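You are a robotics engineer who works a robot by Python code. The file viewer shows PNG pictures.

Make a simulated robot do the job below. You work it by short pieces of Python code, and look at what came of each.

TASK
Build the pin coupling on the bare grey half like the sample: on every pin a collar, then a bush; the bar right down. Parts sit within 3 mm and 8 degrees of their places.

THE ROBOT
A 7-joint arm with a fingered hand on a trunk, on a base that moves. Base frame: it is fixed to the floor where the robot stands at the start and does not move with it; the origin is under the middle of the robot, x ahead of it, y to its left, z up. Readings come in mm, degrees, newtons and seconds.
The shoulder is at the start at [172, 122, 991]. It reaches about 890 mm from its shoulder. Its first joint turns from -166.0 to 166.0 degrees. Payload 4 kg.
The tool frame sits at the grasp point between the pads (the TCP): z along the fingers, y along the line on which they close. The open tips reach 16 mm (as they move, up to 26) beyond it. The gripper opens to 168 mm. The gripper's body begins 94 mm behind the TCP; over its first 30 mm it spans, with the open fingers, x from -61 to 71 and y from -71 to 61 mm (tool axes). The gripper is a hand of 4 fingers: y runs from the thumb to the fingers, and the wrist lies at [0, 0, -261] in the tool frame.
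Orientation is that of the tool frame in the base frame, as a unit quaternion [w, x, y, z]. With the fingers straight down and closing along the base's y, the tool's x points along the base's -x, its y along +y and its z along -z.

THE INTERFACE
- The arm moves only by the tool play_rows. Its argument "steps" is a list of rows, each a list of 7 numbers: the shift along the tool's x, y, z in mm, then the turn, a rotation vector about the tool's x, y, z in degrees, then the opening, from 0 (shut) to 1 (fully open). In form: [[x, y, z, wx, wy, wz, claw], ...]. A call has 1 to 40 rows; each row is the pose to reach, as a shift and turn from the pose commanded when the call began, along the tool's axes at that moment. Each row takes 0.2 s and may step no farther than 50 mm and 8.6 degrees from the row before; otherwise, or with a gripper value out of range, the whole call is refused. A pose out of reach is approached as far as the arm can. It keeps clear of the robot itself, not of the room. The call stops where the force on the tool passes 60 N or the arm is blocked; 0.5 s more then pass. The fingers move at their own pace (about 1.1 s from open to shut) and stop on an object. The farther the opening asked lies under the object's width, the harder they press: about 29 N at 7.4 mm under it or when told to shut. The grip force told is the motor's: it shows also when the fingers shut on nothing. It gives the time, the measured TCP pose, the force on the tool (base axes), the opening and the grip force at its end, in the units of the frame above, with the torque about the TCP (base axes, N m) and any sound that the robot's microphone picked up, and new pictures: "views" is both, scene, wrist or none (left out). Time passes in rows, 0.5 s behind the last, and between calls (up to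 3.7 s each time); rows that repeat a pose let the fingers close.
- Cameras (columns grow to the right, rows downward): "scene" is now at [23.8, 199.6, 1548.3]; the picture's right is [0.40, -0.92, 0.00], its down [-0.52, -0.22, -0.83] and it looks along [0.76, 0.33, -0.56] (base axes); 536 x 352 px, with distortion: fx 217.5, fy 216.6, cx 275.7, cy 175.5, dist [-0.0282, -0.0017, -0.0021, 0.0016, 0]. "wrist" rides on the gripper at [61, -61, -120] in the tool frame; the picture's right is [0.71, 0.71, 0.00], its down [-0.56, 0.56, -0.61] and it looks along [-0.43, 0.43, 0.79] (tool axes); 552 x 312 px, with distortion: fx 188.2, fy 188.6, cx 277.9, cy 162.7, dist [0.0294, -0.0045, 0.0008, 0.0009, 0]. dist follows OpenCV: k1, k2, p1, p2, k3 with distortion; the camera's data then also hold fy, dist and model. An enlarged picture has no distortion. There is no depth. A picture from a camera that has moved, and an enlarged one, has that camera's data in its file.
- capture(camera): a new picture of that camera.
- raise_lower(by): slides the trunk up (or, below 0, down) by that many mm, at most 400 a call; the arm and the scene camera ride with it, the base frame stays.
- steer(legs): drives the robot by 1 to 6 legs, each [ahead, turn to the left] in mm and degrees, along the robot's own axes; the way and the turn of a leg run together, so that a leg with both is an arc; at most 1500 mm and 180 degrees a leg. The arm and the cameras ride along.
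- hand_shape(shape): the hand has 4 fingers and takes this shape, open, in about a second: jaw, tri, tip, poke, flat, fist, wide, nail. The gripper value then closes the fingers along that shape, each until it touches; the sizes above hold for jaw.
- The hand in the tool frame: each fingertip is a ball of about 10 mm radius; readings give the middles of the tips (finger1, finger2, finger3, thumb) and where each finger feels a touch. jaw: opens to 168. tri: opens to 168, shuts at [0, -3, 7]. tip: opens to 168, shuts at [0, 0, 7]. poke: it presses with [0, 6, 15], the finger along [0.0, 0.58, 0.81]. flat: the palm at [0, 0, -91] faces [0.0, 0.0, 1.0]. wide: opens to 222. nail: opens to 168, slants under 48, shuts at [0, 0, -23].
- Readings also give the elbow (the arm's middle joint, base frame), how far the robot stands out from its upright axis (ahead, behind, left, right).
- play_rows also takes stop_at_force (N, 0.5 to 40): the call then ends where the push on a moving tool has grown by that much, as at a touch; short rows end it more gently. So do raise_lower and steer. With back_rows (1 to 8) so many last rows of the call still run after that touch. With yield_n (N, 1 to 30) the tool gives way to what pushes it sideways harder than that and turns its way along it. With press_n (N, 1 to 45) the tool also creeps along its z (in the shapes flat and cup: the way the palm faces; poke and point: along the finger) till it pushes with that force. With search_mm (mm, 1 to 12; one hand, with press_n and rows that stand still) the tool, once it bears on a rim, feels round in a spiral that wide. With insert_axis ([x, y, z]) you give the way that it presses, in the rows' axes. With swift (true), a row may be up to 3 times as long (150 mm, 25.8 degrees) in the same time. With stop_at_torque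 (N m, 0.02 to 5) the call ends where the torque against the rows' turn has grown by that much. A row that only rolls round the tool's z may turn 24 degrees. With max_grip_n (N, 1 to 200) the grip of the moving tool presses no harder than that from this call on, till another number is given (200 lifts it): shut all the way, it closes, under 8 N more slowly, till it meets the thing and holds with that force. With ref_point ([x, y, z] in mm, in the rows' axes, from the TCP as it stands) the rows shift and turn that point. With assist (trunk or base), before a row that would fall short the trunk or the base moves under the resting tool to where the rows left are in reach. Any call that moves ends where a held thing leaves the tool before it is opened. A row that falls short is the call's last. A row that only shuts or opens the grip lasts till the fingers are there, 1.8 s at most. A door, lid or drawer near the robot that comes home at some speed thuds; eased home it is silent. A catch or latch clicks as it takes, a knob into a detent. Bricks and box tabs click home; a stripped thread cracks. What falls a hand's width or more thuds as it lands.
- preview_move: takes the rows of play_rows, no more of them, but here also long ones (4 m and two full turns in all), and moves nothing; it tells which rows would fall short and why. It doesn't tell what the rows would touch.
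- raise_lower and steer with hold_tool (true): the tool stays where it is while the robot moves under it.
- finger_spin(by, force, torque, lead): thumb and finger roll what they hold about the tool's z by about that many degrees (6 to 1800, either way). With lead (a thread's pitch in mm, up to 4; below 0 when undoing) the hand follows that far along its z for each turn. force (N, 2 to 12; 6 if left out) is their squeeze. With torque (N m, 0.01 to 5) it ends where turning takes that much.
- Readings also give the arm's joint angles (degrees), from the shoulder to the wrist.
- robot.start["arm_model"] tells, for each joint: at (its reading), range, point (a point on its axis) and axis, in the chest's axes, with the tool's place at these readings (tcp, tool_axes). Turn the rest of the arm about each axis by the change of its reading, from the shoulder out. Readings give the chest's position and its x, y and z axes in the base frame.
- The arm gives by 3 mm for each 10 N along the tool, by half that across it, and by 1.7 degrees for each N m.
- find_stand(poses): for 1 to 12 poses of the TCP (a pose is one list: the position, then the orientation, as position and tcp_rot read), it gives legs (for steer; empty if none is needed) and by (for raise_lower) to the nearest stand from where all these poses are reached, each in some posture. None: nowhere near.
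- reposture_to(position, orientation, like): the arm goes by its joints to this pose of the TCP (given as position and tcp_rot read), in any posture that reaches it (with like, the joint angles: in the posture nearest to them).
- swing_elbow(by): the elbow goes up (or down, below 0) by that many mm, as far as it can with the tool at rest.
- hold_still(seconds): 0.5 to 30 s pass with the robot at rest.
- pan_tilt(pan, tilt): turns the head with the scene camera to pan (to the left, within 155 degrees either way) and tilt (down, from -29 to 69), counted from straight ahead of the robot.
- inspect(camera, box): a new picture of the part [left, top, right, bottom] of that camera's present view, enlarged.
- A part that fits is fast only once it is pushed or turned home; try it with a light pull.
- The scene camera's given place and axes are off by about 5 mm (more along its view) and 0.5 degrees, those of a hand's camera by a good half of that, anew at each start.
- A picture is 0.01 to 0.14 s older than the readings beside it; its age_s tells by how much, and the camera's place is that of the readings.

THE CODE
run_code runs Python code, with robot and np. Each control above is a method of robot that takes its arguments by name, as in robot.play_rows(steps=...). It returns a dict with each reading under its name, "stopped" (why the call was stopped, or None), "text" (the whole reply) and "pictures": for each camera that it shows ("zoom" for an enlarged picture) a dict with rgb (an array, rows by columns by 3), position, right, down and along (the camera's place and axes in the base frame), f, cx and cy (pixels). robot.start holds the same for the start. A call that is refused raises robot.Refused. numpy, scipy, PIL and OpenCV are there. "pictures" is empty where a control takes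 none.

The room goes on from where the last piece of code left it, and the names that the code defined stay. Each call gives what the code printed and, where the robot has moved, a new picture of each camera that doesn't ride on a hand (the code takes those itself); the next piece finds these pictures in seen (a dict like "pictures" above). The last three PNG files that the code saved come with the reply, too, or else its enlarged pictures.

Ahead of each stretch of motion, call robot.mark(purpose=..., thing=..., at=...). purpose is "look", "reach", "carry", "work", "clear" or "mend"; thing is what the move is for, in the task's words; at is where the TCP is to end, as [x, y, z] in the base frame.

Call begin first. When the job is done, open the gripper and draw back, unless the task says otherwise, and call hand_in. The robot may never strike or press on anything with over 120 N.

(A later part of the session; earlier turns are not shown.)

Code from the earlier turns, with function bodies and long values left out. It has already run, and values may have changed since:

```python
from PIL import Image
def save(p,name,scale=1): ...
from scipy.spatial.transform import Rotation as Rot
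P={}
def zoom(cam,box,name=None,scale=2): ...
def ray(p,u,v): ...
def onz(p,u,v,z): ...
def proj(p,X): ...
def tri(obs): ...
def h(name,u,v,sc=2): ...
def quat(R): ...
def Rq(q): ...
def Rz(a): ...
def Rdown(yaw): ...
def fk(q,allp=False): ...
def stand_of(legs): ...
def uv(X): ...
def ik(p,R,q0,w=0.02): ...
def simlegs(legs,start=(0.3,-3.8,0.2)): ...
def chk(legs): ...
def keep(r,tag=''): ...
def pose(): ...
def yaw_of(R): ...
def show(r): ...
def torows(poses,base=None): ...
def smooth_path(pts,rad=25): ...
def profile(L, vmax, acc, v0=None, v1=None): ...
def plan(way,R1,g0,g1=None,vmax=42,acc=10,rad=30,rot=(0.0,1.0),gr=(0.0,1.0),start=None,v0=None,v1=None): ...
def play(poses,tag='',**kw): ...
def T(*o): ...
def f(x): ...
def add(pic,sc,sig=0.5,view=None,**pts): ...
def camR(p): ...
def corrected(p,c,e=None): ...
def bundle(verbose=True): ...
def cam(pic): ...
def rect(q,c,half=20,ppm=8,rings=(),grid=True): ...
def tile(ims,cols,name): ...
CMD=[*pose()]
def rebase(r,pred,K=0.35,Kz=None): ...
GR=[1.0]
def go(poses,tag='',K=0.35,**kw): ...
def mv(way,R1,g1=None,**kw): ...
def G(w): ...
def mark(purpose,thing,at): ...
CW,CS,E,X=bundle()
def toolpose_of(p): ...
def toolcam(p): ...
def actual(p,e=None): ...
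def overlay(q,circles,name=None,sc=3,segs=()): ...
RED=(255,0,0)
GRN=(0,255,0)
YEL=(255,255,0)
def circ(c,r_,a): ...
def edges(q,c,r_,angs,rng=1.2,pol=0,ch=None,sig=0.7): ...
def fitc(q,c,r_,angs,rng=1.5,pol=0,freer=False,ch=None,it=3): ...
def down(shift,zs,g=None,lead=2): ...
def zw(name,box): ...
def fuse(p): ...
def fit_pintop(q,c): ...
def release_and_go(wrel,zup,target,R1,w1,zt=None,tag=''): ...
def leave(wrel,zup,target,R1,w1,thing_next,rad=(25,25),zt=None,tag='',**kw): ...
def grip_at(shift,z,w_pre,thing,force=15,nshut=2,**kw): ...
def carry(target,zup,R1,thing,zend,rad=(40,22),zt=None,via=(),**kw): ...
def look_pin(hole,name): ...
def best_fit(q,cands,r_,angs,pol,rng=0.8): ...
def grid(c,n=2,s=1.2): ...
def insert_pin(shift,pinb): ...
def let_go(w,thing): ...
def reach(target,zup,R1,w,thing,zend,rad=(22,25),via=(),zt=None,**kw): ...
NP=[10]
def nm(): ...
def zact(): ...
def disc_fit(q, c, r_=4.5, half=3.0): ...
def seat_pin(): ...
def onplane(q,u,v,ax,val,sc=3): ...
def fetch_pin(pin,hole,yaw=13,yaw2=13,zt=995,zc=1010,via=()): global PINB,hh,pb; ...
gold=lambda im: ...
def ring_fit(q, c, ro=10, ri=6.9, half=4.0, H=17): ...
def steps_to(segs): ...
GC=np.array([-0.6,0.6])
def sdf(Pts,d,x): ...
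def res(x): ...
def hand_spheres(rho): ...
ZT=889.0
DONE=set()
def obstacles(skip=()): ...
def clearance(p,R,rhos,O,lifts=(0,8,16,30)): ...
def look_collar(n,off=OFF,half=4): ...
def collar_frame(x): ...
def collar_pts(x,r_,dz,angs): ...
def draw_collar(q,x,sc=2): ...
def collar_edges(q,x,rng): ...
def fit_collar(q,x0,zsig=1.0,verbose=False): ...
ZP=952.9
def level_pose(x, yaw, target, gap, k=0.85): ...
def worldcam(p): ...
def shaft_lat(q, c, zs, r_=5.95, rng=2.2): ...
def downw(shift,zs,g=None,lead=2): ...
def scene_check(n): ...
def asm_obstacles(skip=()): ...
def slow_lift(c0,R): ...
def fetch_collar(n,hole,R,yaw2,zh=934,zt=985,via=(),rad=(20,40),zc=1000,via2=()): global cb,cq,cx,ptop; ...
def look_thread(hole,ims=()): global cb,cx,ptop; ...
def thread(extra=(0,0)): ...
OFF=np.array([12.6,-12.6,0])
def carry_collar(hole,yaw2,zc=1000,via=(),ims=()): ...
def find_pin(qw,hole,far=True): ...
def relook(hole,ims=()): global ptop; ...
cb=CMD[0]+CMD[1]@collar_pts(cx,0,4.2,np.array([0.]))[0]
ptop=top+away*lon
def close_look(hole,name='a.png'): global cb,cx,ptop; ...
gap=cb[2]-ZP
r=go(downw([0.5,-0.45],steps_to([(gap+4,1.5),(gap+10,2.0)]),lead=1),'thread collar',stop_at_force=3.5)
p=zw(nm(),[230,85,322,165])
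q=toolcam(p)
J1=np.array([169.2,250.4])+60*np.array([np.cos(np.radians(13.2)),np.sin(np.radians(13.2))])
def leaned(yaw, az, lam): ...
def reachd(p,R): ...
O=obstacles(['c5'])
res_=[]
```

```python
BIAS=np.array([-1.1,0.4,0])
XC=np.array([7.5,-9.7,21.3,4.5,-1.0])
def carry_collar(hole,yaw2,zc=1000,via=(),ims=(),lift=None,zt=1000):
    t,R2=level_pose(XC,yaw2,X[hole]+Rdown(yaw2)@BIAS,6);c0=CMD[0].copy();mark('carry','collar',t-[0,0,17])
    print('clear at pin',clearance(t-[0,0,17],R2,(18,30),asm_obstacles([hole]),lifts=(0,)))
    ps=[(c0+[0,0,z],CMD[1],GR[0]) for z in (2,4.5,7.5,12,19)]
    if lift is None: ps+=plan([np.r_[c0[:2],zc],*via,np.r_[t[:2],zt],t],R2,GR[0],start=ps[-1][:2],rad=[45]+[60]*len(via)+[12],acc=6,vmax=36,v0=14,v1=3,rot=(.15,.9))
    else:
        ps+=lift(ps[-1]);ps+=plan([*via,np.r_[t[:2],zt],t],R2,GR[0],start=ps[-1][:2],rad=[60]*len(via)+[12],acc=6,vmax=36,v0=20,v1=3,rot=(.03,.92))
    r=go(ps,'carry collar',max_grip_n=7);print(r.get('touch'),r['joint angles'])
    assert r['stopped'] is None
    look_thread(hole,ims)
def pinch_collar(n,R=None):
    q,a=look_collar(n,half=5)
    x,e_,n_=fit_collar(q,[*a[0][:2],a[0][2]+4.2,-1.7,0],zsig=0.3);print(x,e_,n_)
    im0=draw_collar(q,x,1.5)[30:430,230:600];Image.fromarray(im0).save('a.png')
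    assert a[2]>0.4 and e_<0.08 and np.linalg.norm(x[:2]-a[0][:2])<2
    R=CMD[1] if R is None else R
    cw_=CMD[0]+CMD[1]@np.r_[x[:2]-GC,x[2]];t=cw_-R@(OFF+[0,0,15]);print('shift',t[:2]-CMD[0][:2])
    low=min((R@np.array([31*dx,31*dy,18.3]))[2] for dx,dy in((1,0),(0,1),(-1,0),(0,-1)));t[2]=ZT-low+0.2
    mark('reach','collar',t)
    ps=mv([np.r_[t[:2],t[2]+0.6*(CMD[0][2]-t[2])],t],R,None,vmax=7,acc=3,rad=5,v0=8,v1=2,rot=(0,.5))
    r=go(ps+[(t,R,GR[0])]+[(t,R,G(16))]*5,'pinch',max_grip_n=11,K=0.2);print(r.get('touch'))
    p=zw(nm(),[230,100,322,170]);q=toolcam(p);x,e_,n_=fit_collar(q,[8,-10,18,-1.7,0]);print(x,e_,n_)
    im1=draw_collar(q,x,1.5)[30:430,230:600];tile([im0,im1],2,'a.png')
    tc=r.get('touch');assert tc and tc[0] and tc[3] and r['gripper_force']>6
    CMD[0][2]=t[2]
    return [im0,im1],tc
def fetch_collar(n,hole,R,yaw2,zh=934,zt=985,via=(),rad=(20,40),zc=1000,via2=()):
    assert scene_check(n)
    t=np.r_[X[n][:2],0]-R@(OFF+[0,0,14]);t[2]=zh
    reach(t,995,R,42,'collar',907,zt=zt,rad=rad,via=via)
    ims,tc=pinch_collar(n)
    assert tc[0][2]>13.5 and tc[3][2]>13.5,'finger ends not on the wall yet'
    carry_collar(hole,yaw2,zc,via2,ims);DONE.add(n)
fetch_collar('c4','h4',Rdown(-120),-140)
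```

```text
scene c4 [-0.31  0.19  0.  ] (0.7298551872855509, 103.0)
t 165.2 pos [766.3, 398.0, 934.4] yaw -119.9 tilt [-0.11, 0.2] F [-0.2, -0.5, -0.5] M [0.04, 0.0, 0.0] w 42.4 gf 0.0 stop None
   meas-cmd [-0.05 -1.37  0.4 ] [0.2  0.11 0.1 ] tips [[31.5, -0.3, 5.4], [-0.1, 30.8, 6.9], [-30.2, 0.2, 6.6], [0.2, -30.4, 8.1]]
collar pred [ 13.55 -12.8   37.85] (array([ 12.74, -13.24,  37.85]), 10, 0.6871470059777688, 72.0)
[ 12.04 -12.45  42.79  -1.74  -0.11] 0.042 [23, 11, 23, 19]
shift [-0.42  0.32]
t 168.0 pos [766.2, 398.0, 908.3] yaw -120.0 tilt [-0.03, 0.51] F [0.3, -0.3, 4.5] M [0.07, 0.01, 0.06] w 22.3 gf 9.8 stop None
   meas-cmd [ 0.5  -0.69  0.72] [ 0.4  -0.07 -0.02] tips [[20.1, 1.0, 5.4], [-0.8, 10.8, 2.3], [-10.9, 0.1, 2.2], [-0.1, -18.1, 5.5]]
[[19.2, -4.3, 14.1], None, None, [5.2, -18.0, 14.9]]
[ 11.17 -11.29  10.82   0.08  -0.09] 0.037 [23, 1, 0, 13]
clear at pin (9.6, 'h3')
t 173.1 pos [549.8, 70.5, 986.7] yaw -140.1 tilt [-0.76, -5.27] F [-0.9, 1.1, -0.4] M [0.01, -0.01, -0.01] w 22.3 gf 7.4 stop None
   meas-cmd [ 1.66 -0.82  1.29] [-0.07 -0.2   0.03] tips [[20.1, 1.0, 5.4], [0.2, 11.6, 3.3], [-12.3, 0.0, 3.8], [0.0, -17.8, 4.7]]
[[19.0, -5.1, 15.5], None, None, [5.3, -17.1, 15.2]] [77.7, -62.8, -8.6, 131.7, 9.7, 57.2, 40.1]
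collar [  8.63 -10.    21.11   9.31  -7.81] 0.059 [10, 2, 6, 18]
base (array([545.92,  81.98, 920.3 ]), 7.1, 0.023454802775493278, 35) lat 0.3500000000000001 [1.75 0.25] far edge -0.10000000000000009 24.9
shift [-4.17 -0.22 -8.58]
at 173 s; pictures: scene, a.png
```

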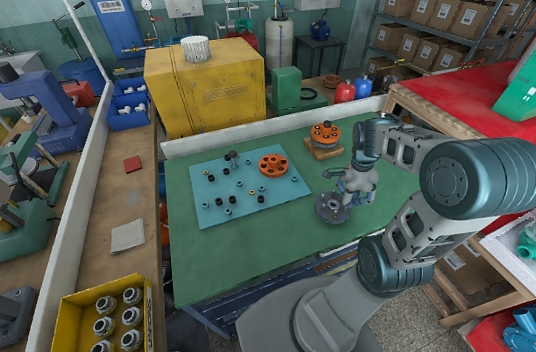

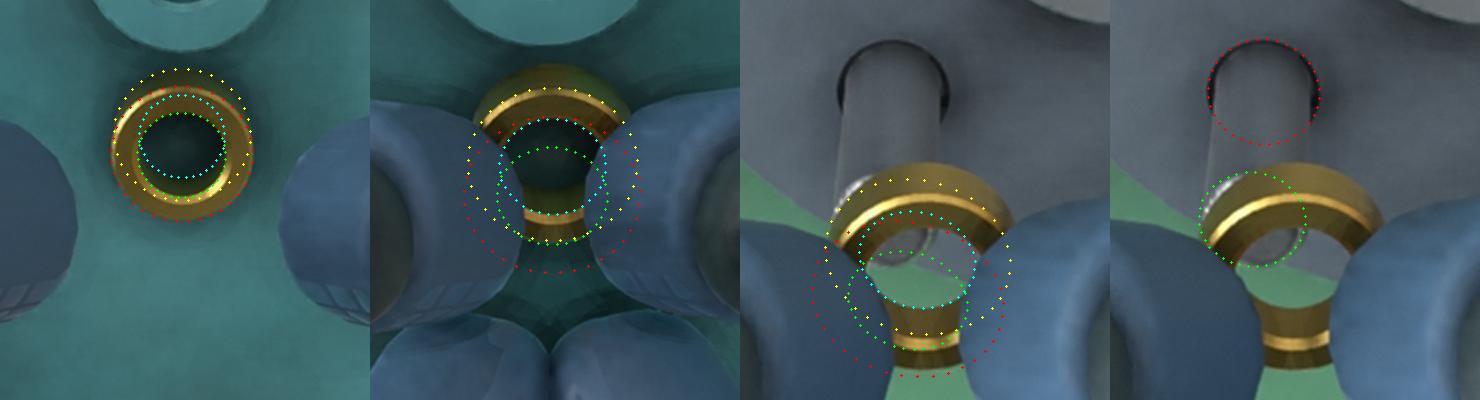

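```python
_fit_collar=fit_collar
def fit_collar(q,x0,zsig=1.0):
    best=None
    for d in (0,1.3,2.6,-1.3):
        for dt in (0,-6):
            try: x,e_,n_=_fit_collar(q,np.array(x0,float)+[d,-d,0,dt,0],zsig)
            except Exception: continue
            sc=sum(n_)+2*min(n_[1:3])-200*e_
            if best is None or sc>best[0]: best=(sc,(x,e_,n_))
        if best and min(best[1][2])>=8 and sum(best[1][2])>=64 and best[1][1]<0.06: break
    return best[1]
cx=XC.copy();cx[2]=19.5
close_look('h4')
```

```text
[ 11.36 -10.81  18.93  -1.59   1.96] 0.042 [23, 9, 23, 17]
axis in world [ -3.2   -4.91 -57.  ]
base (array([546.16,  81.8 , 920.3 ]), 7.1, 0.032336845156732075, 35) lat 0.1499999999999999 [1.75 0.25] far edge -0.19999999999999996 29.8
[550.63  84.14 962.44] [545.97  82.03 951.7 ] [ -4.66  -2.1  -10.74]
at 173 s; pictures: a.png
```

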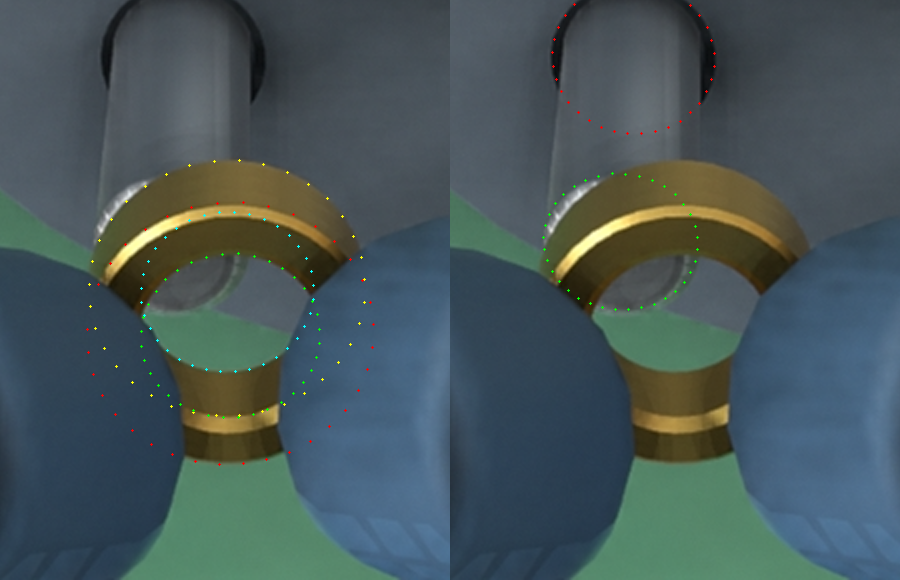

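```python
def align(hole,yaw,gap=2.2):
    t,R2=level_pose(cx,yaw,ptop,gap,k=0.9);mark('carry','collar',t-[0,0,13])
    c0=CMD[0].copy();rv=Rot.from_matrix(CMD[1].T@R2).as_rotvec()
    ps=[(c0+(t-c0)*np.array([f_,f_,g_]),CMD[1]@Rot.from_rotvec(f_*rv).as_matrix(),GR[0]) for f_,g_ in((.45,.3),(.85,.7),(1,1))]
    r=go(ps,'align');print(r.get('touch'));close_look(hole)
def thread():
    gap=cb[2]-ZP;sh=(ptop-cb)[:2];assert np.linalg.norm(sh)<2.2 and gap>0,'realign'
    mark('carry','collar',CMD[0]-[0,0,gap+10])
    r=go(downw(sh,[0.3]+[0.3+z for z in steps_to([(gap+3.5,1.5),(gap+10,2.2)])],lead=1),'thread collar',stop_at_force=3.5);print(r.get('touch'))
    p=zw(nm(),[230,85,322,165]);z0=CMD[0][2];fuse(p);Image.fromarray(overlay(toolcam(p),[],sc=1.5)[30:430,230:600]).save('b.png')
    depth=ZP-(CMD[0]+CMD[1]@collar_pts(cx,0,4.2,np.array([0.]))[0])[2];print('pin is in by',depth)
    return depth
def drop_collar():
    let_go(42,'collar')
    p=zw(nm(),[230,75,322,155]);fuse(p);Image.fromarray(overlay(toolcam(p),[],sc=1.2)[0:380,160:520]).save('c.png')
align('h4',-140)
if thread()>6.5: drop_collar()
```

```text
t 174.2 pos [543.1, 68.0, 975.9] yaw -139.9 tilt [1.9, -0.53] F [0.4, -0.6, -0.3] M [0.02, -0.02, -0.04] w 22.5 gf 7.8 stop None
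   meas-cmd [-0.42  1.33 -2.32] [-0.25  0.21  0.13] tips [[20.1, 1.0, 5.4], [0.2, 11.6, 3.3], [-12.3, 0.0, 3.8], [0.0, -17.8, 4.7]]
[[20.3, -4.6, 15.1], None, None, [5.5, -16.2, 14.3]]
[ 11.31 -10.89  18.95  -1.23   2.32] 0.048 [23, 10, 23, 17]
axis in world [ -0.66   0.3  -57.29]
base (array([546.49,  81.  , 920.3 ]), 7.1, 0.033061841242491674, 35) lat -1.1 [ 2.2  -1.05] far edge -0.4 10.7
[545.45  83.09 953.68] [548.14  81.38 951.7 ] [ 2.68 -1.71 -1.98]
Traceback (most recent call last):
  File "code84", line 18, in <module>
    if thread()>6.5: drop_collar()
       ~~~~~~^^
  File "code84", line 8, in thread
    gap=cb[2]-ZP;sh=(ptop-cb)[:2];assert np.linalg.norm(sh)<2.2 and gap>0,'realign'
                                         ^^^^^^^^^^^^^^^^^^^^^^^^^^^^^^^^
AssertionError: realign
at 174 s; pictures: scene, a.png
```

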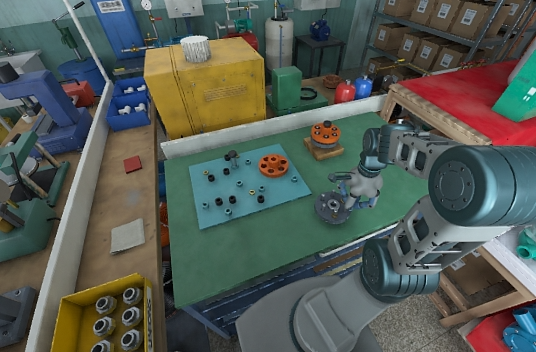

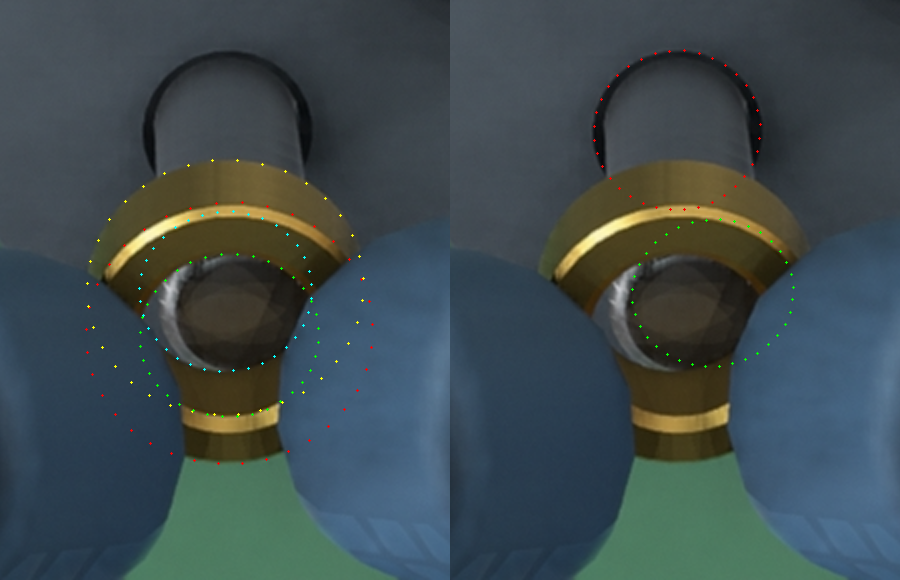

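```python
LEAN={}
def close_look(hole,name='a.png',first=False,ims=()):
    global cx,cb,ptop
    p=zw(nm(),[238,88,310,150]);fuse(p);q=toolcam(p);qw=worldcam(p)
    cx,e_,n_=fit_collar(q,cx,zsig=1.0 if first else 0.5);print(cx,e_,n_)
    c,Rc=collar_frame(cx+[0,0,0,1.7,0.4]);print('axis in world',np.degrees(CMD[1]@Rc[:,2])[:2])
    cb=CMD[0]+CMD[1]@collar_pts(cx,0,4.2,np.array([0.]))[0]
    b,top,away,lon=find_pin(qw,hole)
    if first: LEAN[hole]=np.clip((top+away*lon-b)[:2],-0.8,0.8)
    ptop=np.r_[b[:2]+LEAN[hole],ZP-1.2];print('lean',LEAN[hole],'shift',ptop-cb)
    tile([*ims,draw_collar(q,cx,1.5)[30:450,230:600],overlay(qw,[(b,7.1,RED),(ptop,5.95,GRN)],sc=1.5)[30:450,230:600]],len(ims)+2,name)
def look_thread(hole,ims=()):
    global cx
    cx=XC.copy();close_look(hole,first=True,ims=ims)
LEAN['h4']=np.array([-0.19,0.23]);ptop=np.array([546.3,81.23,951.7])
r=go(downw((ptop-cb)[:2],[-0.3,-0.3],lead=1),'align');close_look('h4')
if thread()>6.5: drop_collar()
```

```text
t 174.7 pos [542.0, 66.2, 976.6] yaw -140.0 tilt [1.9, -0.53] F [0.2, -0.1, -0.4] M [0.01, 0.01, -0.04] w 22.5 gf 6.9 stop None
   meas-cmd [-2.    0.34 -0.56] [-0.13  0.11 -0.04] tips [[20.1, 1.0, 5.4], [0.2, 11.6, 3.3], [-12.3, 0.0, 3.8], [0.0, -17.8, 4.7]]
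[ 11.46 -10.97  18.51  -1.08   1.31] 0.042 [23, 9, 23, 17]
axis in world [0.34 0.31]
base (array([545.97,  80.95, 920.3 ]), 7.1, 0.023215802588121504, 35) lat -1.7000000000000002 [-0.05 -2.2 ] far edge 0.0 17.4
lean [-0.19  0.23] shift [ 0.71 -0.6  -2.13]
t 176.6 pos [543.1, 65.6, 965.2] yaw -139.9 tilt [1.9, -0.53] F [0.6, 0.9, -0.3] M [-0.01, -0.03, -0.01] w 22.5 gf 7.6 stop None
   meas-cmd [-0.27 -0.06 -0.16] [-0.08  0.09  0.11] tips [[20.1, 1.0, 5.4], [0.2, 11.6, 3.3], [-12.3, 0.0, 3.8], [0.0, -17.8, 4.7]]
[[20.0, -4.9, 15.2], None, None, [5.3, -16.9, 14.8]]
pin is in by 10.037685937570018
t 177.7 pos [542.7, 65.6, 965.2] yaw -139.9 tilt [1.9, -0.53] F [-0.1, -0.3, 0.1] M [-0.02, 0.03, -0.01] w 40.9 gf 0.1 stop None
   meas-cmd [-0.43  0.09 -0.44] [-0.01  0.11  0.08] tips [[29.5, 0.0, 6.4], [0.1, 29.7, 7.3], [-29.8, -0.2, 6.9], [0.0, -31.0, 7.1]]
at 178 s; pictures: scene, a.png, b.png, c.png
```

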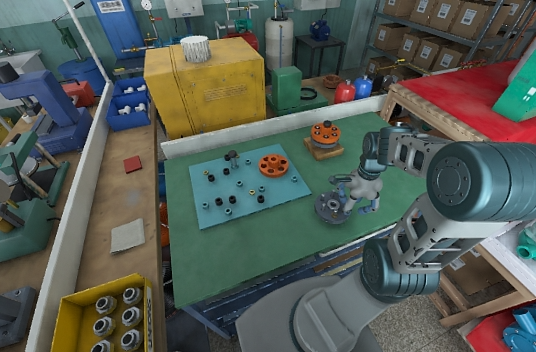

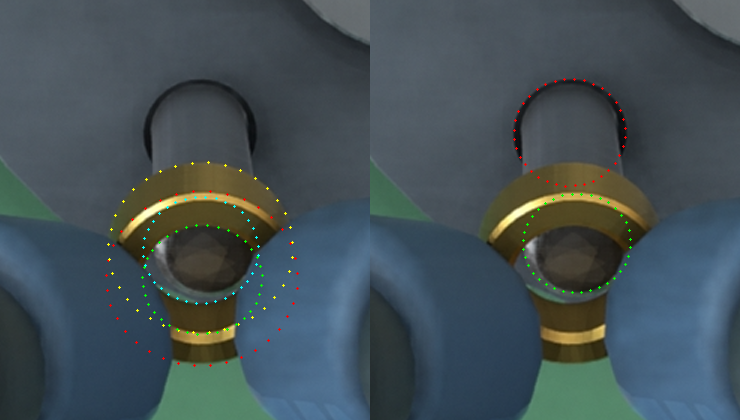

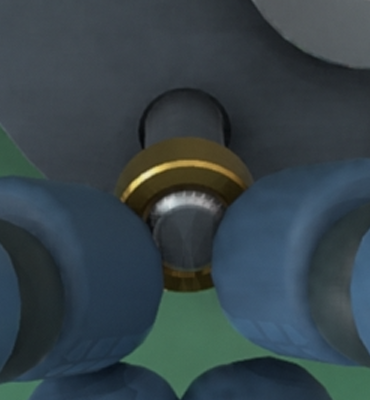

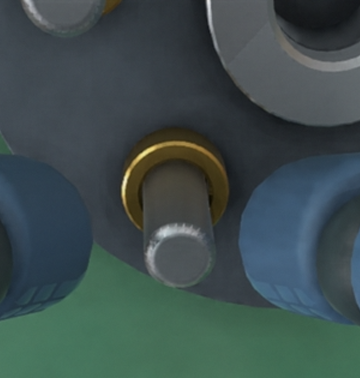

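```python
XC=np.array([10.3,-10.6,19.4,0.0,0.0])
O=obstacles(['c5'])
def pose_c5(z,yaw=-236,lam=None):
    lam=np.interp(z,[907,934,1003],[0.5,1.5,5.5]) if lam is None else lam
    R=leaned(yaw,195,lam);p_=np.r_[X['c5'][:2],0]-Rdown(yaw)@OFF;p_[2]=z
    return p_,R
for z in (907,920,934,950,965,980,1003):
    p_,R=pose_c5(z);print(z,p_,clearance(p_,R,(30.5,),O,lifts=(0,)),round(np.hypot(*reachd(p_,R)),1))
pt_,Rt=pose_c5(1003);c0=CMD[0].copy()
ps=mv([np.r_[c0[:2],1003],pt_-[14,10,-3],pt_],Rt,G(42),rad=[22,12],acc=9,v0=7,v1=14,rot=(.12,.9))
ps+=[(*pose_c5(z),G(42)) for z in (992,978,963,949,939,934)]
print(len(ps),robot.preview_move(steps=torows(ps+[(*pose_c5(907),G(42))],base=CMD))['text'])
print(min(clearance(p_,R,(30.5,),O,lifts=(0,)) for p_,R,g in ps[5:]))
s3=cam('s3m');print('wall top', [uv(onplane) for onplane in []])
```

```text
907 [910.81 453.38 907.  ] (4.2, 'sbar') 544.4
920 [910.81 453.38 920.  ] (5.6, 'b6') 543.9
934 [910.81 453.38 934.  ] (6.0, 'head') 543.7
950 [910.81 453.38 950.  ] (4.1, 'head') 542.4
965 [910.81 453.38 965.  ] (3.9, 'head') 541.6
980 [910.81 453.38 980.  ] (4.7, 'head') 541.3
1003 [ 910.81  453.38 1003.  ] (15.2, 'head') 541.6
25 every row is in reach
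fingertips at the last pose, as now bent (base frame): [[930.0, 427.0, 902.0], [889.0, 436.0, 902.0], [897.0, 477.0, 902.0], [939.0, 470.0, 903.0]]
(4.0, 'head')
wall top []
at 178 s; pictures: scene
```

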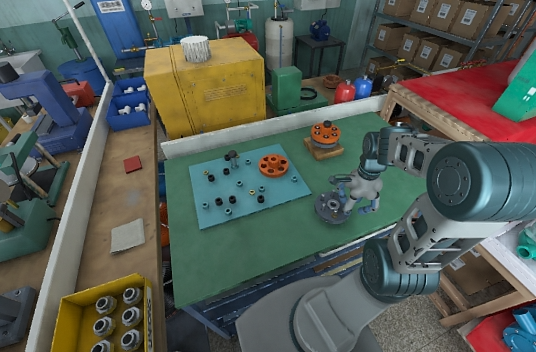

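```python
assert scene_check('c5')
pt_,Rt=pose_c5(998);c0=CMD[0].copy();mark('reach','collar',pose_c5(907)[0])
ps=mv([np.r_[c0[:2],1003],pt_-[14,10,-6],pt_],Rt,G(42),rad=[22,12],acc=9,v0=7,v1=5,rot=(.12,.9))
r=go(ps,'above c5');print(r['joint angles'])
p=zw(nm(),[190,70,362,240]);fuse(p);qw=worldcam(p)
a=ring_fit(qw,X['c5'],half=6);print(a[0]-X['c5'],a[2:])
overlay(qw,[(a[0],10,RED),(X['bar'],16.7,YEL),(X['b6'],12,GRN),(np.r_[X['bar'][:2],903],16.7,YEL)],'a.png',sc=2);
```

```text
scene c5 [-0.19  0.94  0.  ] (0.4617724460452011, 80.0)
t 182.0 pos [910.1, 450.9, 1001.3] yaw 123.5 tilt [4.96, 1.5] F [-0.7, -1.4, 0.3] M [0.0, 0.01, -0.01] w 41.3 gf 0.0 stop None
   meas-cmd [-0.71 -2.48  3.3 ] [ 0.19  0.07 -0.41] tips [[31.0, 0.0, 7.4], [0.2, 31.3, 7.3], [-30.1, -0.2, 7.1], [0.0, -31.0, 7.1]]
[8.7, -14.5, 54.9, 36.0, 1.8, 83.9, 163.5]
[0.44 0.81 0.  ] (0.7071313541716308, 81.0)
at 182 s; pictures: scene, a.png
```

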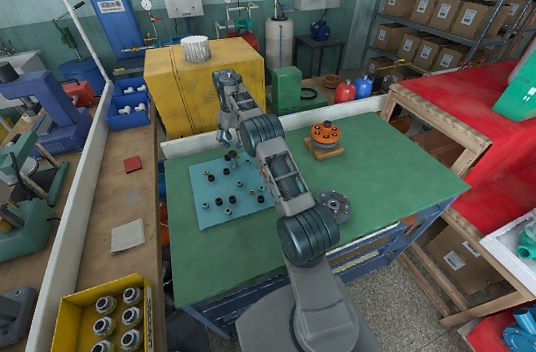

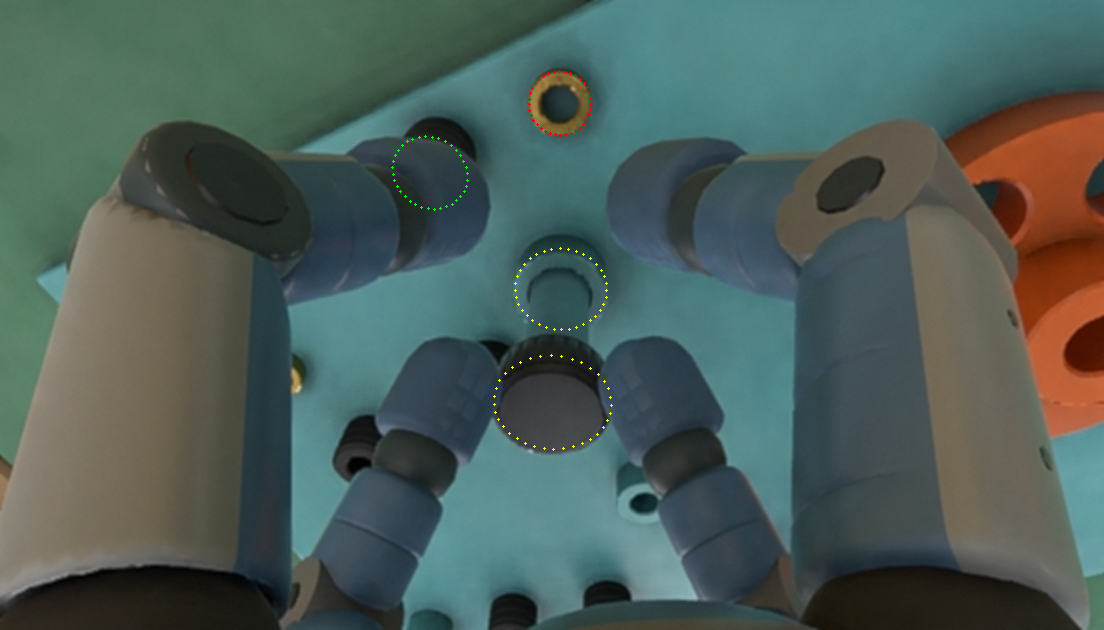

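```python
X['c5'][:2]=X['c5'][:2]+[0.3,0.7];X['bar'][2]=972
mark('reach','collar',pose_c5(907)[0])
r=go([(*pose_c5(z),G(42)) for z in (996,988,977,965,953,943,937,934)],'down c5')
ims,tc=pinch_collar('c5',R=pose_c5(907)[1])
```

```text
t 183.9 pos [915.1, 453.9, 933.6] yaw 123.9 tilt [1.67, 0.93] F [0.1, 0.2, -0.1] M [0.04, -0.02, 0.01] w 41.3 gf 0.0 stop None
   meas-cmd [ 3.99 -0.18 -0.4 ] [ 0.55 -0.22 -0.1 ] tips [[31.0, 0.0, 7.4], [0.2, 31.3, 7.3], [-30.1, -0.2, 7.1], [0.0, -31.0, 7.1]]
collar pred [10.22 -8.28 37.44] (array([ 9.65, -7.84, 37.44]), 10, 0.8149157170344071, 70.0)
[ 9.31 -7.42 41.34 -3.13 -0.61] 0.05 [23, 11, 23, 19]
shift [-4.3   0.11]
t 187.0 pos [910.9, 454.6, 911.5] yaw 123.9 tilt [0.77, -0.02] F [0.2, -0.7, 5.0] M [-0.03, -0.06, -0.01] w 18.8 gf 10.9 stop None
   meas-cmd [0.2  0.4  3.74] [-0.15 -0.29 -0.11] tips [[17.5, 0.2, 5.8], [0.2, 10.3, 1.6], [-10.0, 0.1, 1.6], [0.7, -17.7, 5.6]]
[[18.4, -5.5, 15.8], None, None, [5.5, -18.5, 15.6]]
[ 8.78 -9.43 19.75 -1.88  0.26] 0.047 [23, 11, 21, 12]
at 187 s; pictures: scene, a.png
```

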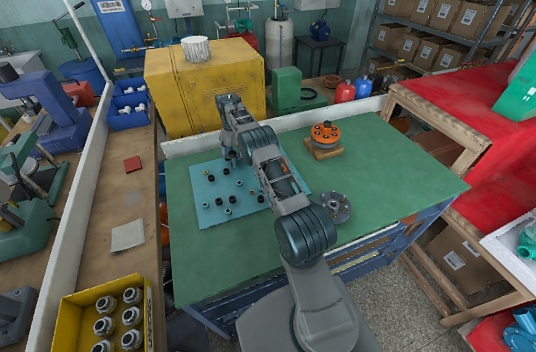

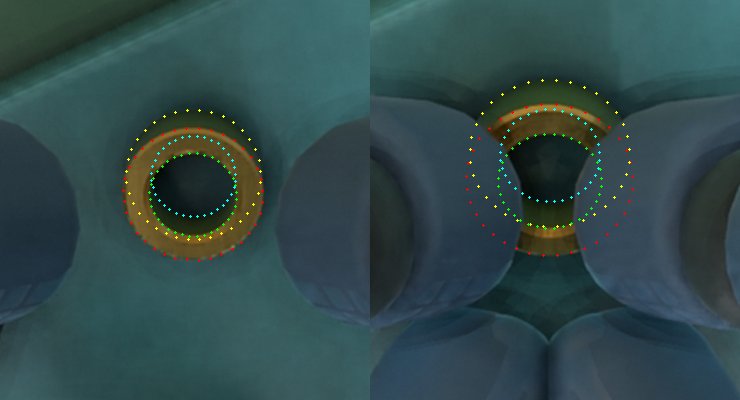

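```python
def lift5(last):
    out=[]
    for z in (936,949,964,980,996,1008):
        p_,R=pose_c5(z);out.append((np.r_[CMD[0][:2]+np.interp(z,[926,960],[0,2.5])*np.array([1,.2]),z],R,GR[0]))
    return out
XC=np.array([8.6,-9.5,20.8,3.0,0.0])
carry_collar('h2',-100,via=[np.array([850,385,1012.])],ims=ims[1:],lift=lift5);DONE.add('c5')
```

```text
clear at pin (10.7, 'h3')
t 194.0 pos [629.8, 94.4, 985.9] yaw -99.8 tilt [2.32, -3.29] F [0.1, -0.2, 0.0] M [0.02, 0.0, 0.04] w 19.8 gf 6.9 stop None
   meas-cmd [1.49 0.42 1.16] [-0.22  0.26  0.25] tips [[18.6, 0.0, 7.1], [0.1, 10.8, 2.7], [-12.2, 0.1, 4.1], [-0.1, -17.0, 6.1]]
[[20.2, -4.9, 17.1], None, None, [4.9, -16.9, 16.2]] [74.7, -61.3, 3.1, 118.9, 5.8, 55.5, 4.7]
[ 8.6  -7.79 23.92  9.97  5.13] 0.046 [23, 9, 20, 15]
axis in world [-8.72  3.19]
base (array([620.47, 102.39, 920.3 ]), 7.1, 0.013881246145027507, 16) lat 0.20000000000000018 [0.15 0.25] far edge 0.09999999999999987 20.5
lean [-0.2  -0.25] shift [-3.34 -0.5  -4.67]
at 194 s; pictures: scene, a.png
```

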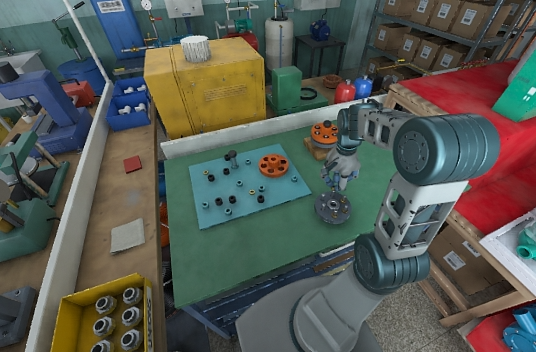

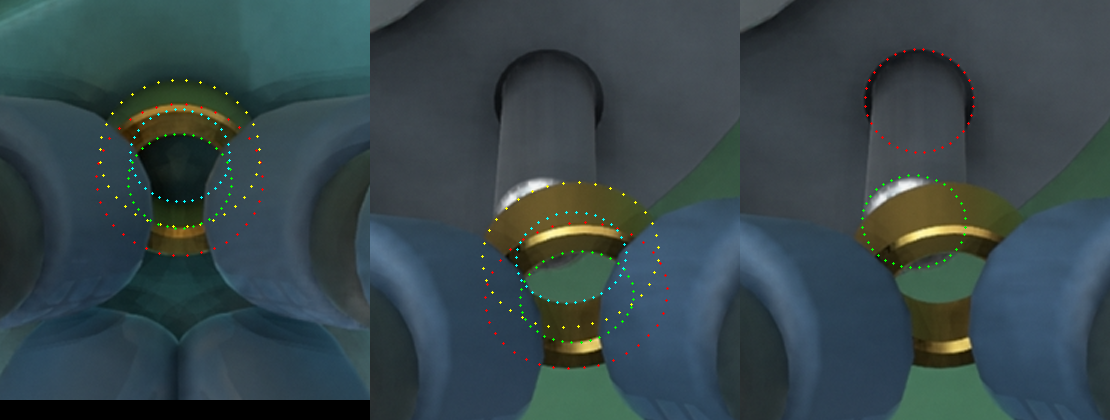

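```python
q=toolcam(P['w%d'%NP[0]]);cx[2]=22.7;cx,e_,n_=_fit_collar(q,cx+[0.4,-0.4,0,0,0],zsig=0.15);print(cx,e_,n_)
align('h2',-100,gap=2.5)
```

```text
[ 8.61 -7.83 23.85 10.03  5.21] 0.048 [23, 9, 20, 15]
t 194.9 pos [620.3, 94.7, 986.5] yaw -100.3 tilt [10.02, -5.73] F [0.0, 0.4, -0.4] M [0.0, 0.0, -0.01] w 19.8 gf 7.0 stop None
   meas-cmd [-1.78 -0.12  1.47] [-0.02  0.11  0.05] tips [[18.6, 0.0, 7.1], [0.1, 10.8, 2.7], [-12.2, 0.1, 4.1], [-0.1, -17.0, 6.1]]
[[19.8, -5.0, 17.7], None, None, [4.9, -16.5, 15.5]]
[ 8.61 -7.83 23.9  10.4   5.1 ] 0.053 [23, 10, 20, 15]
axis in world [-1.28  0.99]
base (array([620.8 , 102.46, 920.3 ]), 7.1, 0.023110557904188894, 19) lat 0.1499999999999999 [0.05 0.2 ] far edge 0.7999999999999998 38.4
lean [-0.2  -0.25] shift [ 1.58  0.06 -4.56]
at 195 s; pictures: scene, a.png
```

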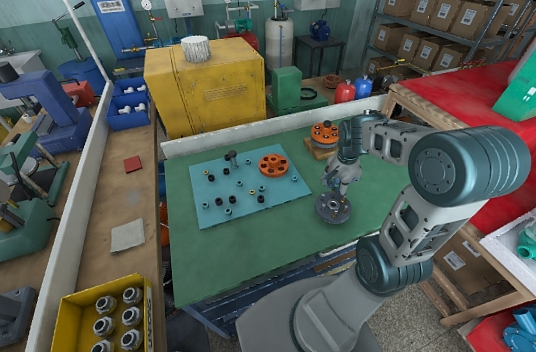

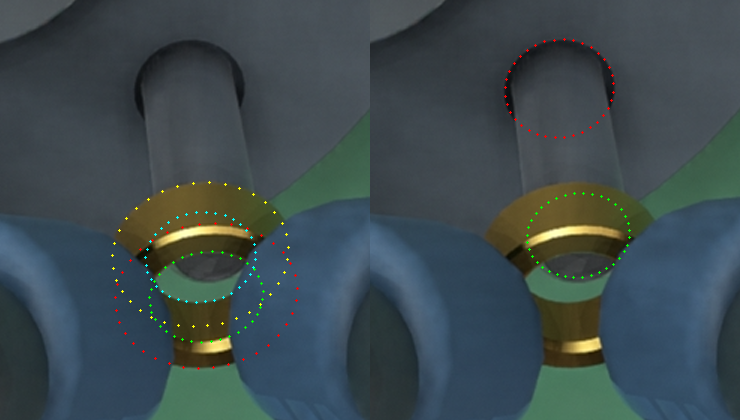

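```python
LEAN['h2']=np.array([0.1,-0.7])
mark('carry','collar',CMD[0]+[2,-.6,-13])
r=go(downw([1.9,-0.6],[0.8,1.5],lead=1),'align');close_look('h2')
if thread()>6.5: drop_collar()
```

```text
t 195.5 pos [622.3, 94.0, 983.4] yaw -100.4 tilt [10.02, -5.74] F [-0.6, -0.8, -0.4] M [-0.03, 0.0, 0.02] w 19.8 gf 7.4 stop None
   meas-cmd [-0.44 -0.22 -1.04] [-0.01  0.07 -0.06] tips [[18.6, 0.0, 7.1], [0.1, 10.8, 2.7], [-12.2, 0.1, 4.1], [-0.1, -17.0, 6.1]]
[ 8.6  -7.81 23.94 10.42  5.27] 0.05 [23, 9, 20, 15]
axis in world [-1.48  0.93]
base (array([620.57, 102.6 , 920.3 ]), 7.1, 0.026227739265283212, 35) lat 0.1499999999999999 [0.1 0.2] far edge 0.5999999999999999 42.6
lean [ 0.1 -0.7] shift [ 0.23  0.43 -1.96]
t 197.3 pos [623.3, 94.3, 974.1] yaw -100.4 tilt [10.02, -5.74] F [0.0, -1.3, 0.2] M [-0.01, 0.04, -0.01] w 19.9 gf 7.6 stop None
   meas-cmd [ 0.8  -0.28  1.79] [-0.02  0.02 -0.01] tips [[18.6, 0.0, 7.1], [0.1, 10.8, 2.7], [-12.2, 0.1, 4.1], [0.0, -16.5, 4.8]]
[[20.2, -4.5, 17.0], None, None, [5.3, -16.6, 15.6]]
pin is in by 8.78924345847804
t 198.3 pos [623.2, 94.8, 974.2] yaw -100.4 tilt [10.02, -5.74] F [-0.3, -0.5, 0.5] M [-0.01, 0.03, -0.01] w 41.0 gf 0.1 stop None
   meas-cmd [0.42 0.07 0.37] [ 0.03  0.03 -0.  ] tips [[30.9, 0.4, 6.9], [-0.3, 30.5, 7.0], [-30.0, 0.3, 7.4], [0.1, -29.6, 6.2]]
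at 198 s; pictures: scene, a.png, b.png, c.png
```

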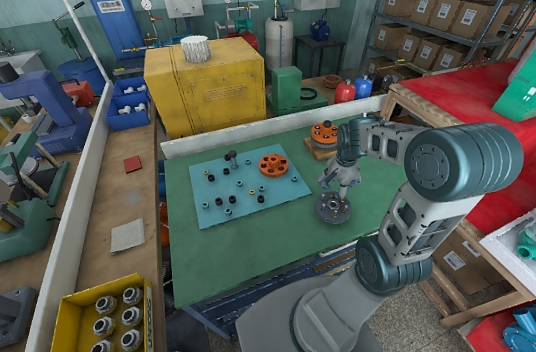

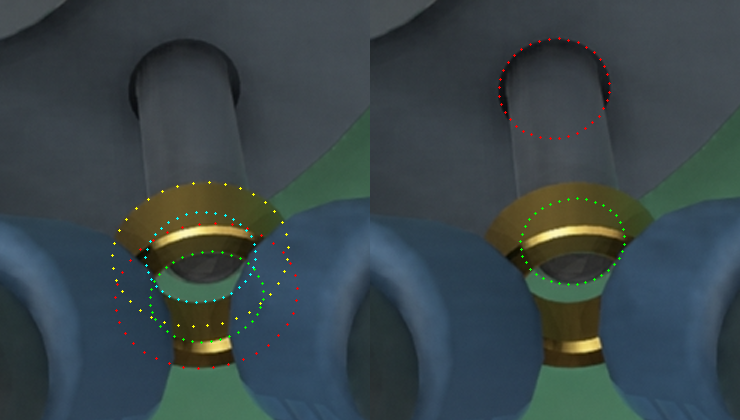

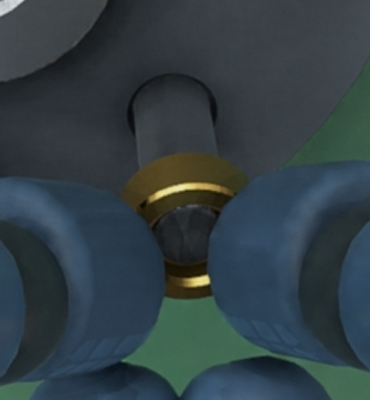

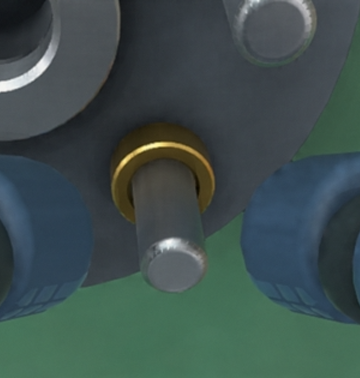

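```python
OFF=np.array([13.4,-13.4,0]);XC=np.array([9.8,-10.2,20.3,2.0,0.0])
R=Rdown(-124);print(clearance(np.r_[X['c1'][:2],907.3]-R@OFF,R,(30.5,22),obstacles(['c1'])))
fetch_collar('c1','h1',R,-40,zt=990,zc=1004)
```

```text
(7.5, 'b1')
scene c1 [-0.31  0.19  0.  ] (0.698908385183354, 94.0)
t 202.4 pos [844.4, 567.1, 936.6] yaw -124.1 tilt [0.05, 0.15] F [0.2, 0.1, -0.7] M [-0.02, -0.02, 0.02] w 41.2 gf 0.0 stop None
   meas-cmd [-0.47 -0.73  2.6 ] [ 0.16 -0.05 -0.05] tips [[30.9, 0.4, 6.9], [-0.3, 30.5, 7.0], [-30.0, 0.3, 7.4], [0.1, -29.6, 6.2]]
collar pred [ 13.81 -13.4   39.24] (array([ 13.37, -13.08,  39.24]), 10, 0.7012306530421988, 77.0)
[ 12.87 -12.52  43.48  -1.94  -0.16] 0.027 [23, 11, 23, 19]
shift [ 0.28 -0.07]
t 204.9 pos [845.5, 566.4, 909.5] yaw -123.9 tilt [0.04, 0.41] F [0.1, -0.4, 4.4] M [0.06, 0.03, 0.01] w 19.2 gf 10.9 stop None
   meas-cmd [ 0.6  -0.99  1.97] [ 0.35 -0.03  0.06] tips [[16.8, 0.0, 5.1], [0.1, 10.6, 1.5], [-10.1, -0.3, 2.9], [0.2, -17.0, 6.1]]
[[17.0, -4.7, 14.7], None, None, [4.9, -17.1, 15.0]]
[ 12.49 -13.36  16.82  -1.98  -0.01] 0.025 [23, 6, 23, 15]
clear at pin (9.6, 'h2')
t 206.0 pos [845.1, 567.7, 909.7] yaw -124.1 tilt [-0.05, 0.1] F [0.0, -0.7, -0.2] M [0.03, 0.03, 0.01] w 14.7 gf 0.1 stop stopped in row 4: the held thing left the tool; the commanded pose is now the measured one
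   meas-cmd [222.35 420.64 -74.45] [  1.82   3.09 -84.03] tips [[17.3, 0.6, 6.0], [0.6, 16.6, 6.9], [-16.6, -0.1, 6.9], [0.4, -17.3, 6.4]]
None [7.9, -26.9, 62.2, 40.2, -1.1, 77.5, 67.2]
Traceback (most recent call last):
  File "code92", line 4, in <module>
    fetch_collar('c1','h1',R,-40,zt=990,zc=1004)
    ~~~~~~~~~~~~^^^^^^^^^^^^^^^^^^^^^^^^^^^^^^^^
  File "code82", line 36, in fetch_collar
    carry_collar(hole,yaw2,zc,via2,ims);DONE.add(n)
    ~~~~~~~~~~~~^^^^^^^^^^^^^^^^^^^^^^^
  File "code82", line 12, in carry_collar
    assert r['stopped'] is None
           ^^^^^^^^^^^^^^^^^^^^
AssertionError
at 206 s; pictures: scene, a.png
```

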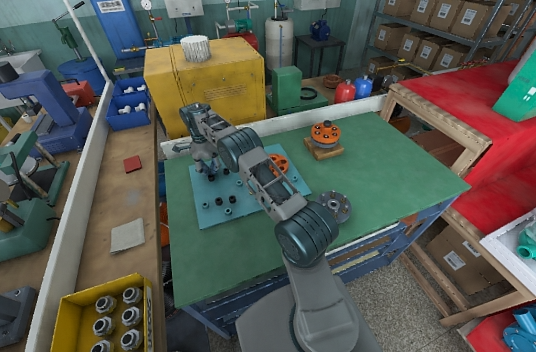

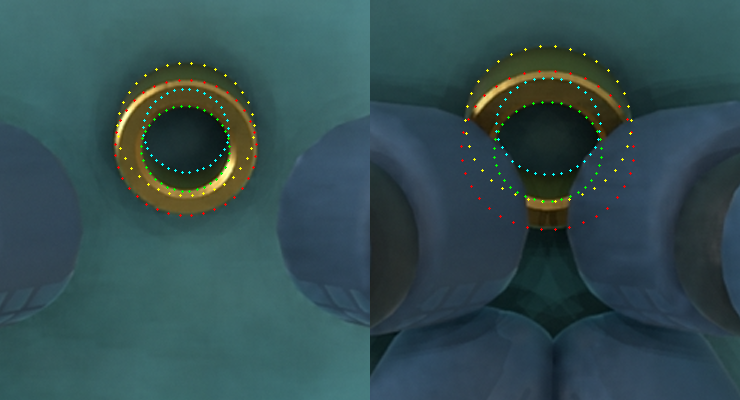

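```python
p=zw(nm(),[230,90,322,165]);fuse(p);q=toolcam(p)
a=ring_fit(q,[14,-14,CMD[0][2]-896.45],half=9,H=22);print(a)
x,e_,n_=fit_collar(q,[*a[0][:2],a[0][2]+4.2,-1.7,0],zsig=0.4);print(x,e_,n_)
Image.fromarray(draw_collar(q,x,1.5)[0:460,200:630]).save('a.png')
```

```text
(array([ 16.69, -17.31,  13.21]), 10, 0.4481523217838591, 47.0)
[ 16.19 -16.69  17.4   -1.84  -0.15] 0.023 [23, 4, 23, 19]
at 206 s; pictures: a.png
```

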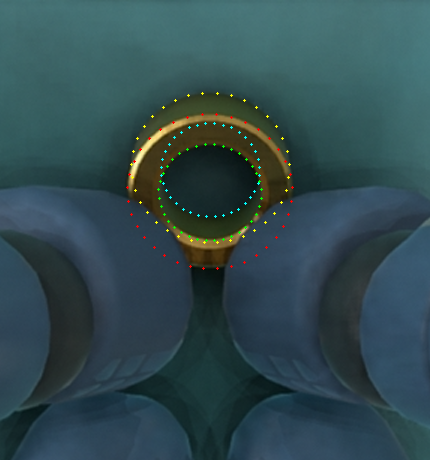

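```python
OFF=np.array([12.5,-12.5,0])
cw_=CMD[0]+CMD[1]@np.r_[x[:2]-GC,x[2]];X['c1'][:2]=(CMD[0]+CMD[1]@np.r_[x[:2],x[2]])[:2]
R=Rdown(-124);t=cw_-R@(OFF+[0,0,15]);t[2]=916;c0=CMD[0].copy()
mark('mend','collar',np.r_[t[:2],907.5])
r=go([(np.r_[c0[:2],914],R,G(22)),(np.r_[(c0+t)[:2]/2,917],R,G(42)),(t,R,G(42))],'reopen')
ims,tc=pinch_collar('c1')
```

```text
t 207.6 pos [844.3, 572.3, 917.6] yaw -124.1 tilt [-0.01, 0.26] F [-0.9, 0.3, 0.4] M [0.02, 0.01, -0.02] w 40.7 gf 0.1 stop None
   meas-cmd [ 0.71 -1.83  1.6 ] [ 0.26  0.01 -0.05] tips [[30.0, -0.5, 7.5], [0.5, 29.4, 7.5], [-30.8, 0.1, 7.3], [0.1, -29.5, 7.7]]
collar pred [ 12.71 -12.94  20.37] (array([ 14.15, -13.  ,  20.37]), 10, 0.6246850278783835, 58.0)
[ 13.2  -12.26  25.51  -2.18  -0.03] 0.043 [23, 11, 23, 19]
shift [0.43 1.31]
t 209.9 pos [844.1, 576.5, 910.1] yaw -124.1 tilt [-0.06, 0.36] F [0.9, 1.1, 4.9] M [0.04, 0.03, 0.0] w 22.7 gf 9.9 stop None
   meas-cmd [-0.33  2.37  2.53] [ 0.2   0.07 -0.04] tips [[17.8, 0.2, 5.5], [-0.2, 11.5, 2.4], [-11.9, 0.1, 1.9], [-0.6, -17.9, 4.9]]
[[16.4, -4.2, 14.0], None, None, [3.4, -16.2, 13.4]]
[ 6.13 -7.3  20.   -1.83 -0.17] 0.027 [21, 11, 16, 7]
at 210 s; pictures: scene, a.png
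```

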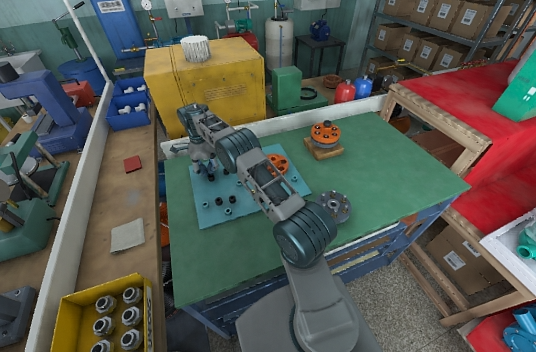

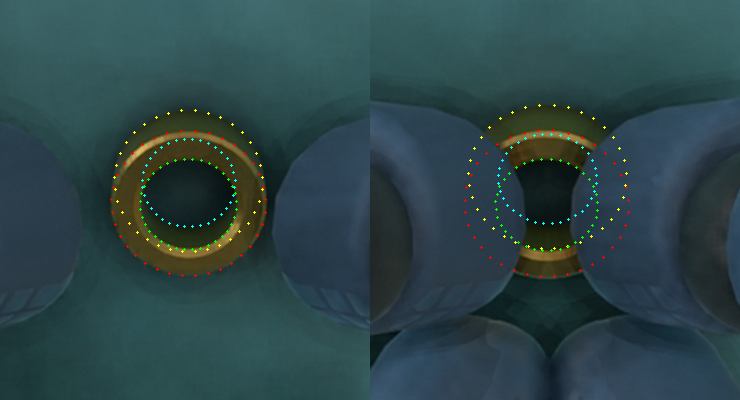

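```python
def low_look():
    p=zw(nm(),[230,95,322,170]);q=toolcam(p);zc=15.2+(CMD[0][2]-907.5)
    a=ring_fit(q,[11,-11,zc-4.2],half=8,H=22);x,e_,n_=fit_collar(q,[*a[0][:2],zc,-1.7,0],zsig=0.4);print('low look',x,e_,n_)
    Image.fromarray(draw_collar(q,x,1.5)[0:460,200:630]).save('b.png');return x
def close_pinch():
    t,R=CMD[0].copy(),CMD[1]
    r=go([(t,R,G(16))]*5,'pinch',max_grip_n=11,K=0.0);print(r.get('touch'));CMD[0][2]=t[2]
    p=zw(nm(),[230,100,322,170]);q=toolcam(p);x,e_,n_=fit_collar(q,[8,-9,18.5,-1.7,0]);print(x,e_,n_)
    im=draw_collar(q,x,1.5)[30:430,230:600];Image.fromarray(im).save('a.png')
    return x,r.get('touch'),im
mark('mend','collar',CMD[0])
c0=CMD[0].copy();R=CMD[1]
r=go([(c0+[0,0,0.8],R,G(42))],'reopen',K=0.0);CMD[0][2]=c0[2]+0.8
x=low_look()
sh=(R@np.r_[x[:2]-GC-OFF[:2],0])[:2];print(sh)
r=go(downw(sh,[0,0.4,0.8],lead=2),'shift',K=0.0);CMD[0][2]=c0[2]
x=low_look()
```

```text
t 211.6 pos [844.7, 574.8, 910.4] yaw -123.9 tilt [-0.11, 0.2] F [-0.7, 0.6, 0.0] M [-0.02, -0.01, 0.0] w 43.2 gf 0.0 stop None
   meas-cmd [0.34 0.2  2.03] [0.   0.1  0.07] tips [[31.5, -0.3, 7.5], [0.1, 30.1, 7.4], [-30.3, -0.1, 6.2], [-0.1, -31.7, 5.9]]
low look [16.92 -7.06 16.07 -6.42  0.  ] 0.0 [1, 1, 0, 0]
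[6.82 1.45]
t 212.3 pos [853.0, 576.8, 909.9] yaw -123.9 tilt [-0.11, 0.2] F [-0.3, -0.6, 0.7] M [-0.01, 0.02, 0.01] w 43.3 gf 0.1 stop None
   meas-cmd [1.82 0.75 2.33] [0.   0.1  0.07] tips [[31.5, -0.3, 7.5], [0.1, 30.1, 7.4], [-30.3, -0.1, 6.2], [-0.1, -31.7, 5.9]]
low look [  9.45 -15.14  15.25  -8.81  -6.68] 0.069 [0, 5, 0, 10]
at 212 s; pictures: scene, b.png
```

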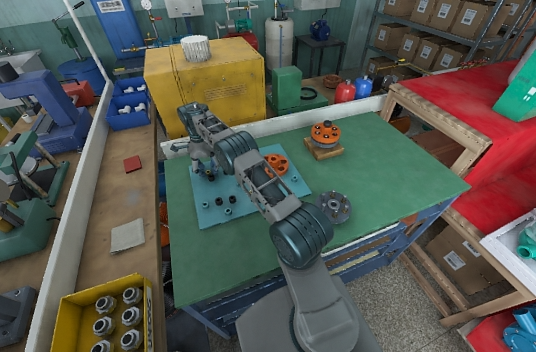

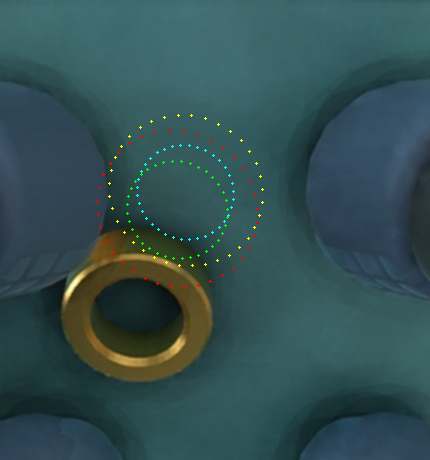

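```python
def low_look(dz=0):
    p=zw(nm(),[225,95,327,185]);q=toolcam(p);zc=15.2+(CMD[0][2]-907.5)+dz
    a=ring_fit(q,[7,-7,zc-4.2],half=17,H=30);x,e_,n_=fit_collar(q,[*a[0][:2],zc,-1.7,0],zsig=0.4);print('low look',a,x,e_,n_)
    Image.fromarray(draw_collar(q,x,1.5)[0:460,200:630]).save('b.png')
    assert e_<0.07 and sum(n_)>50
    return x
x=low_look(1.5)
sh=(R@np.r_[x[:2]-GC-OFF[:2],0])[:2];print(sh)
tgt=CMD[0]+np.r_[sh,0];O=obstacles(['c1']);print(tgt,clearance(tgt+[1.8,.7,0],R,(31,22),O))
```

```text
low look (array([-5.94, -8.56, 12.57]), 10, 0.7095148200712448, 53.0) [-7.38 -7.35 18.43 -2.37 -0.15] 0.045 [18, 11, 23, 19]
[ -7.01 -18.53]
[844.17 557.52 907.57] (0.3, 'b1')
at 212 s; pictures: b.png
```

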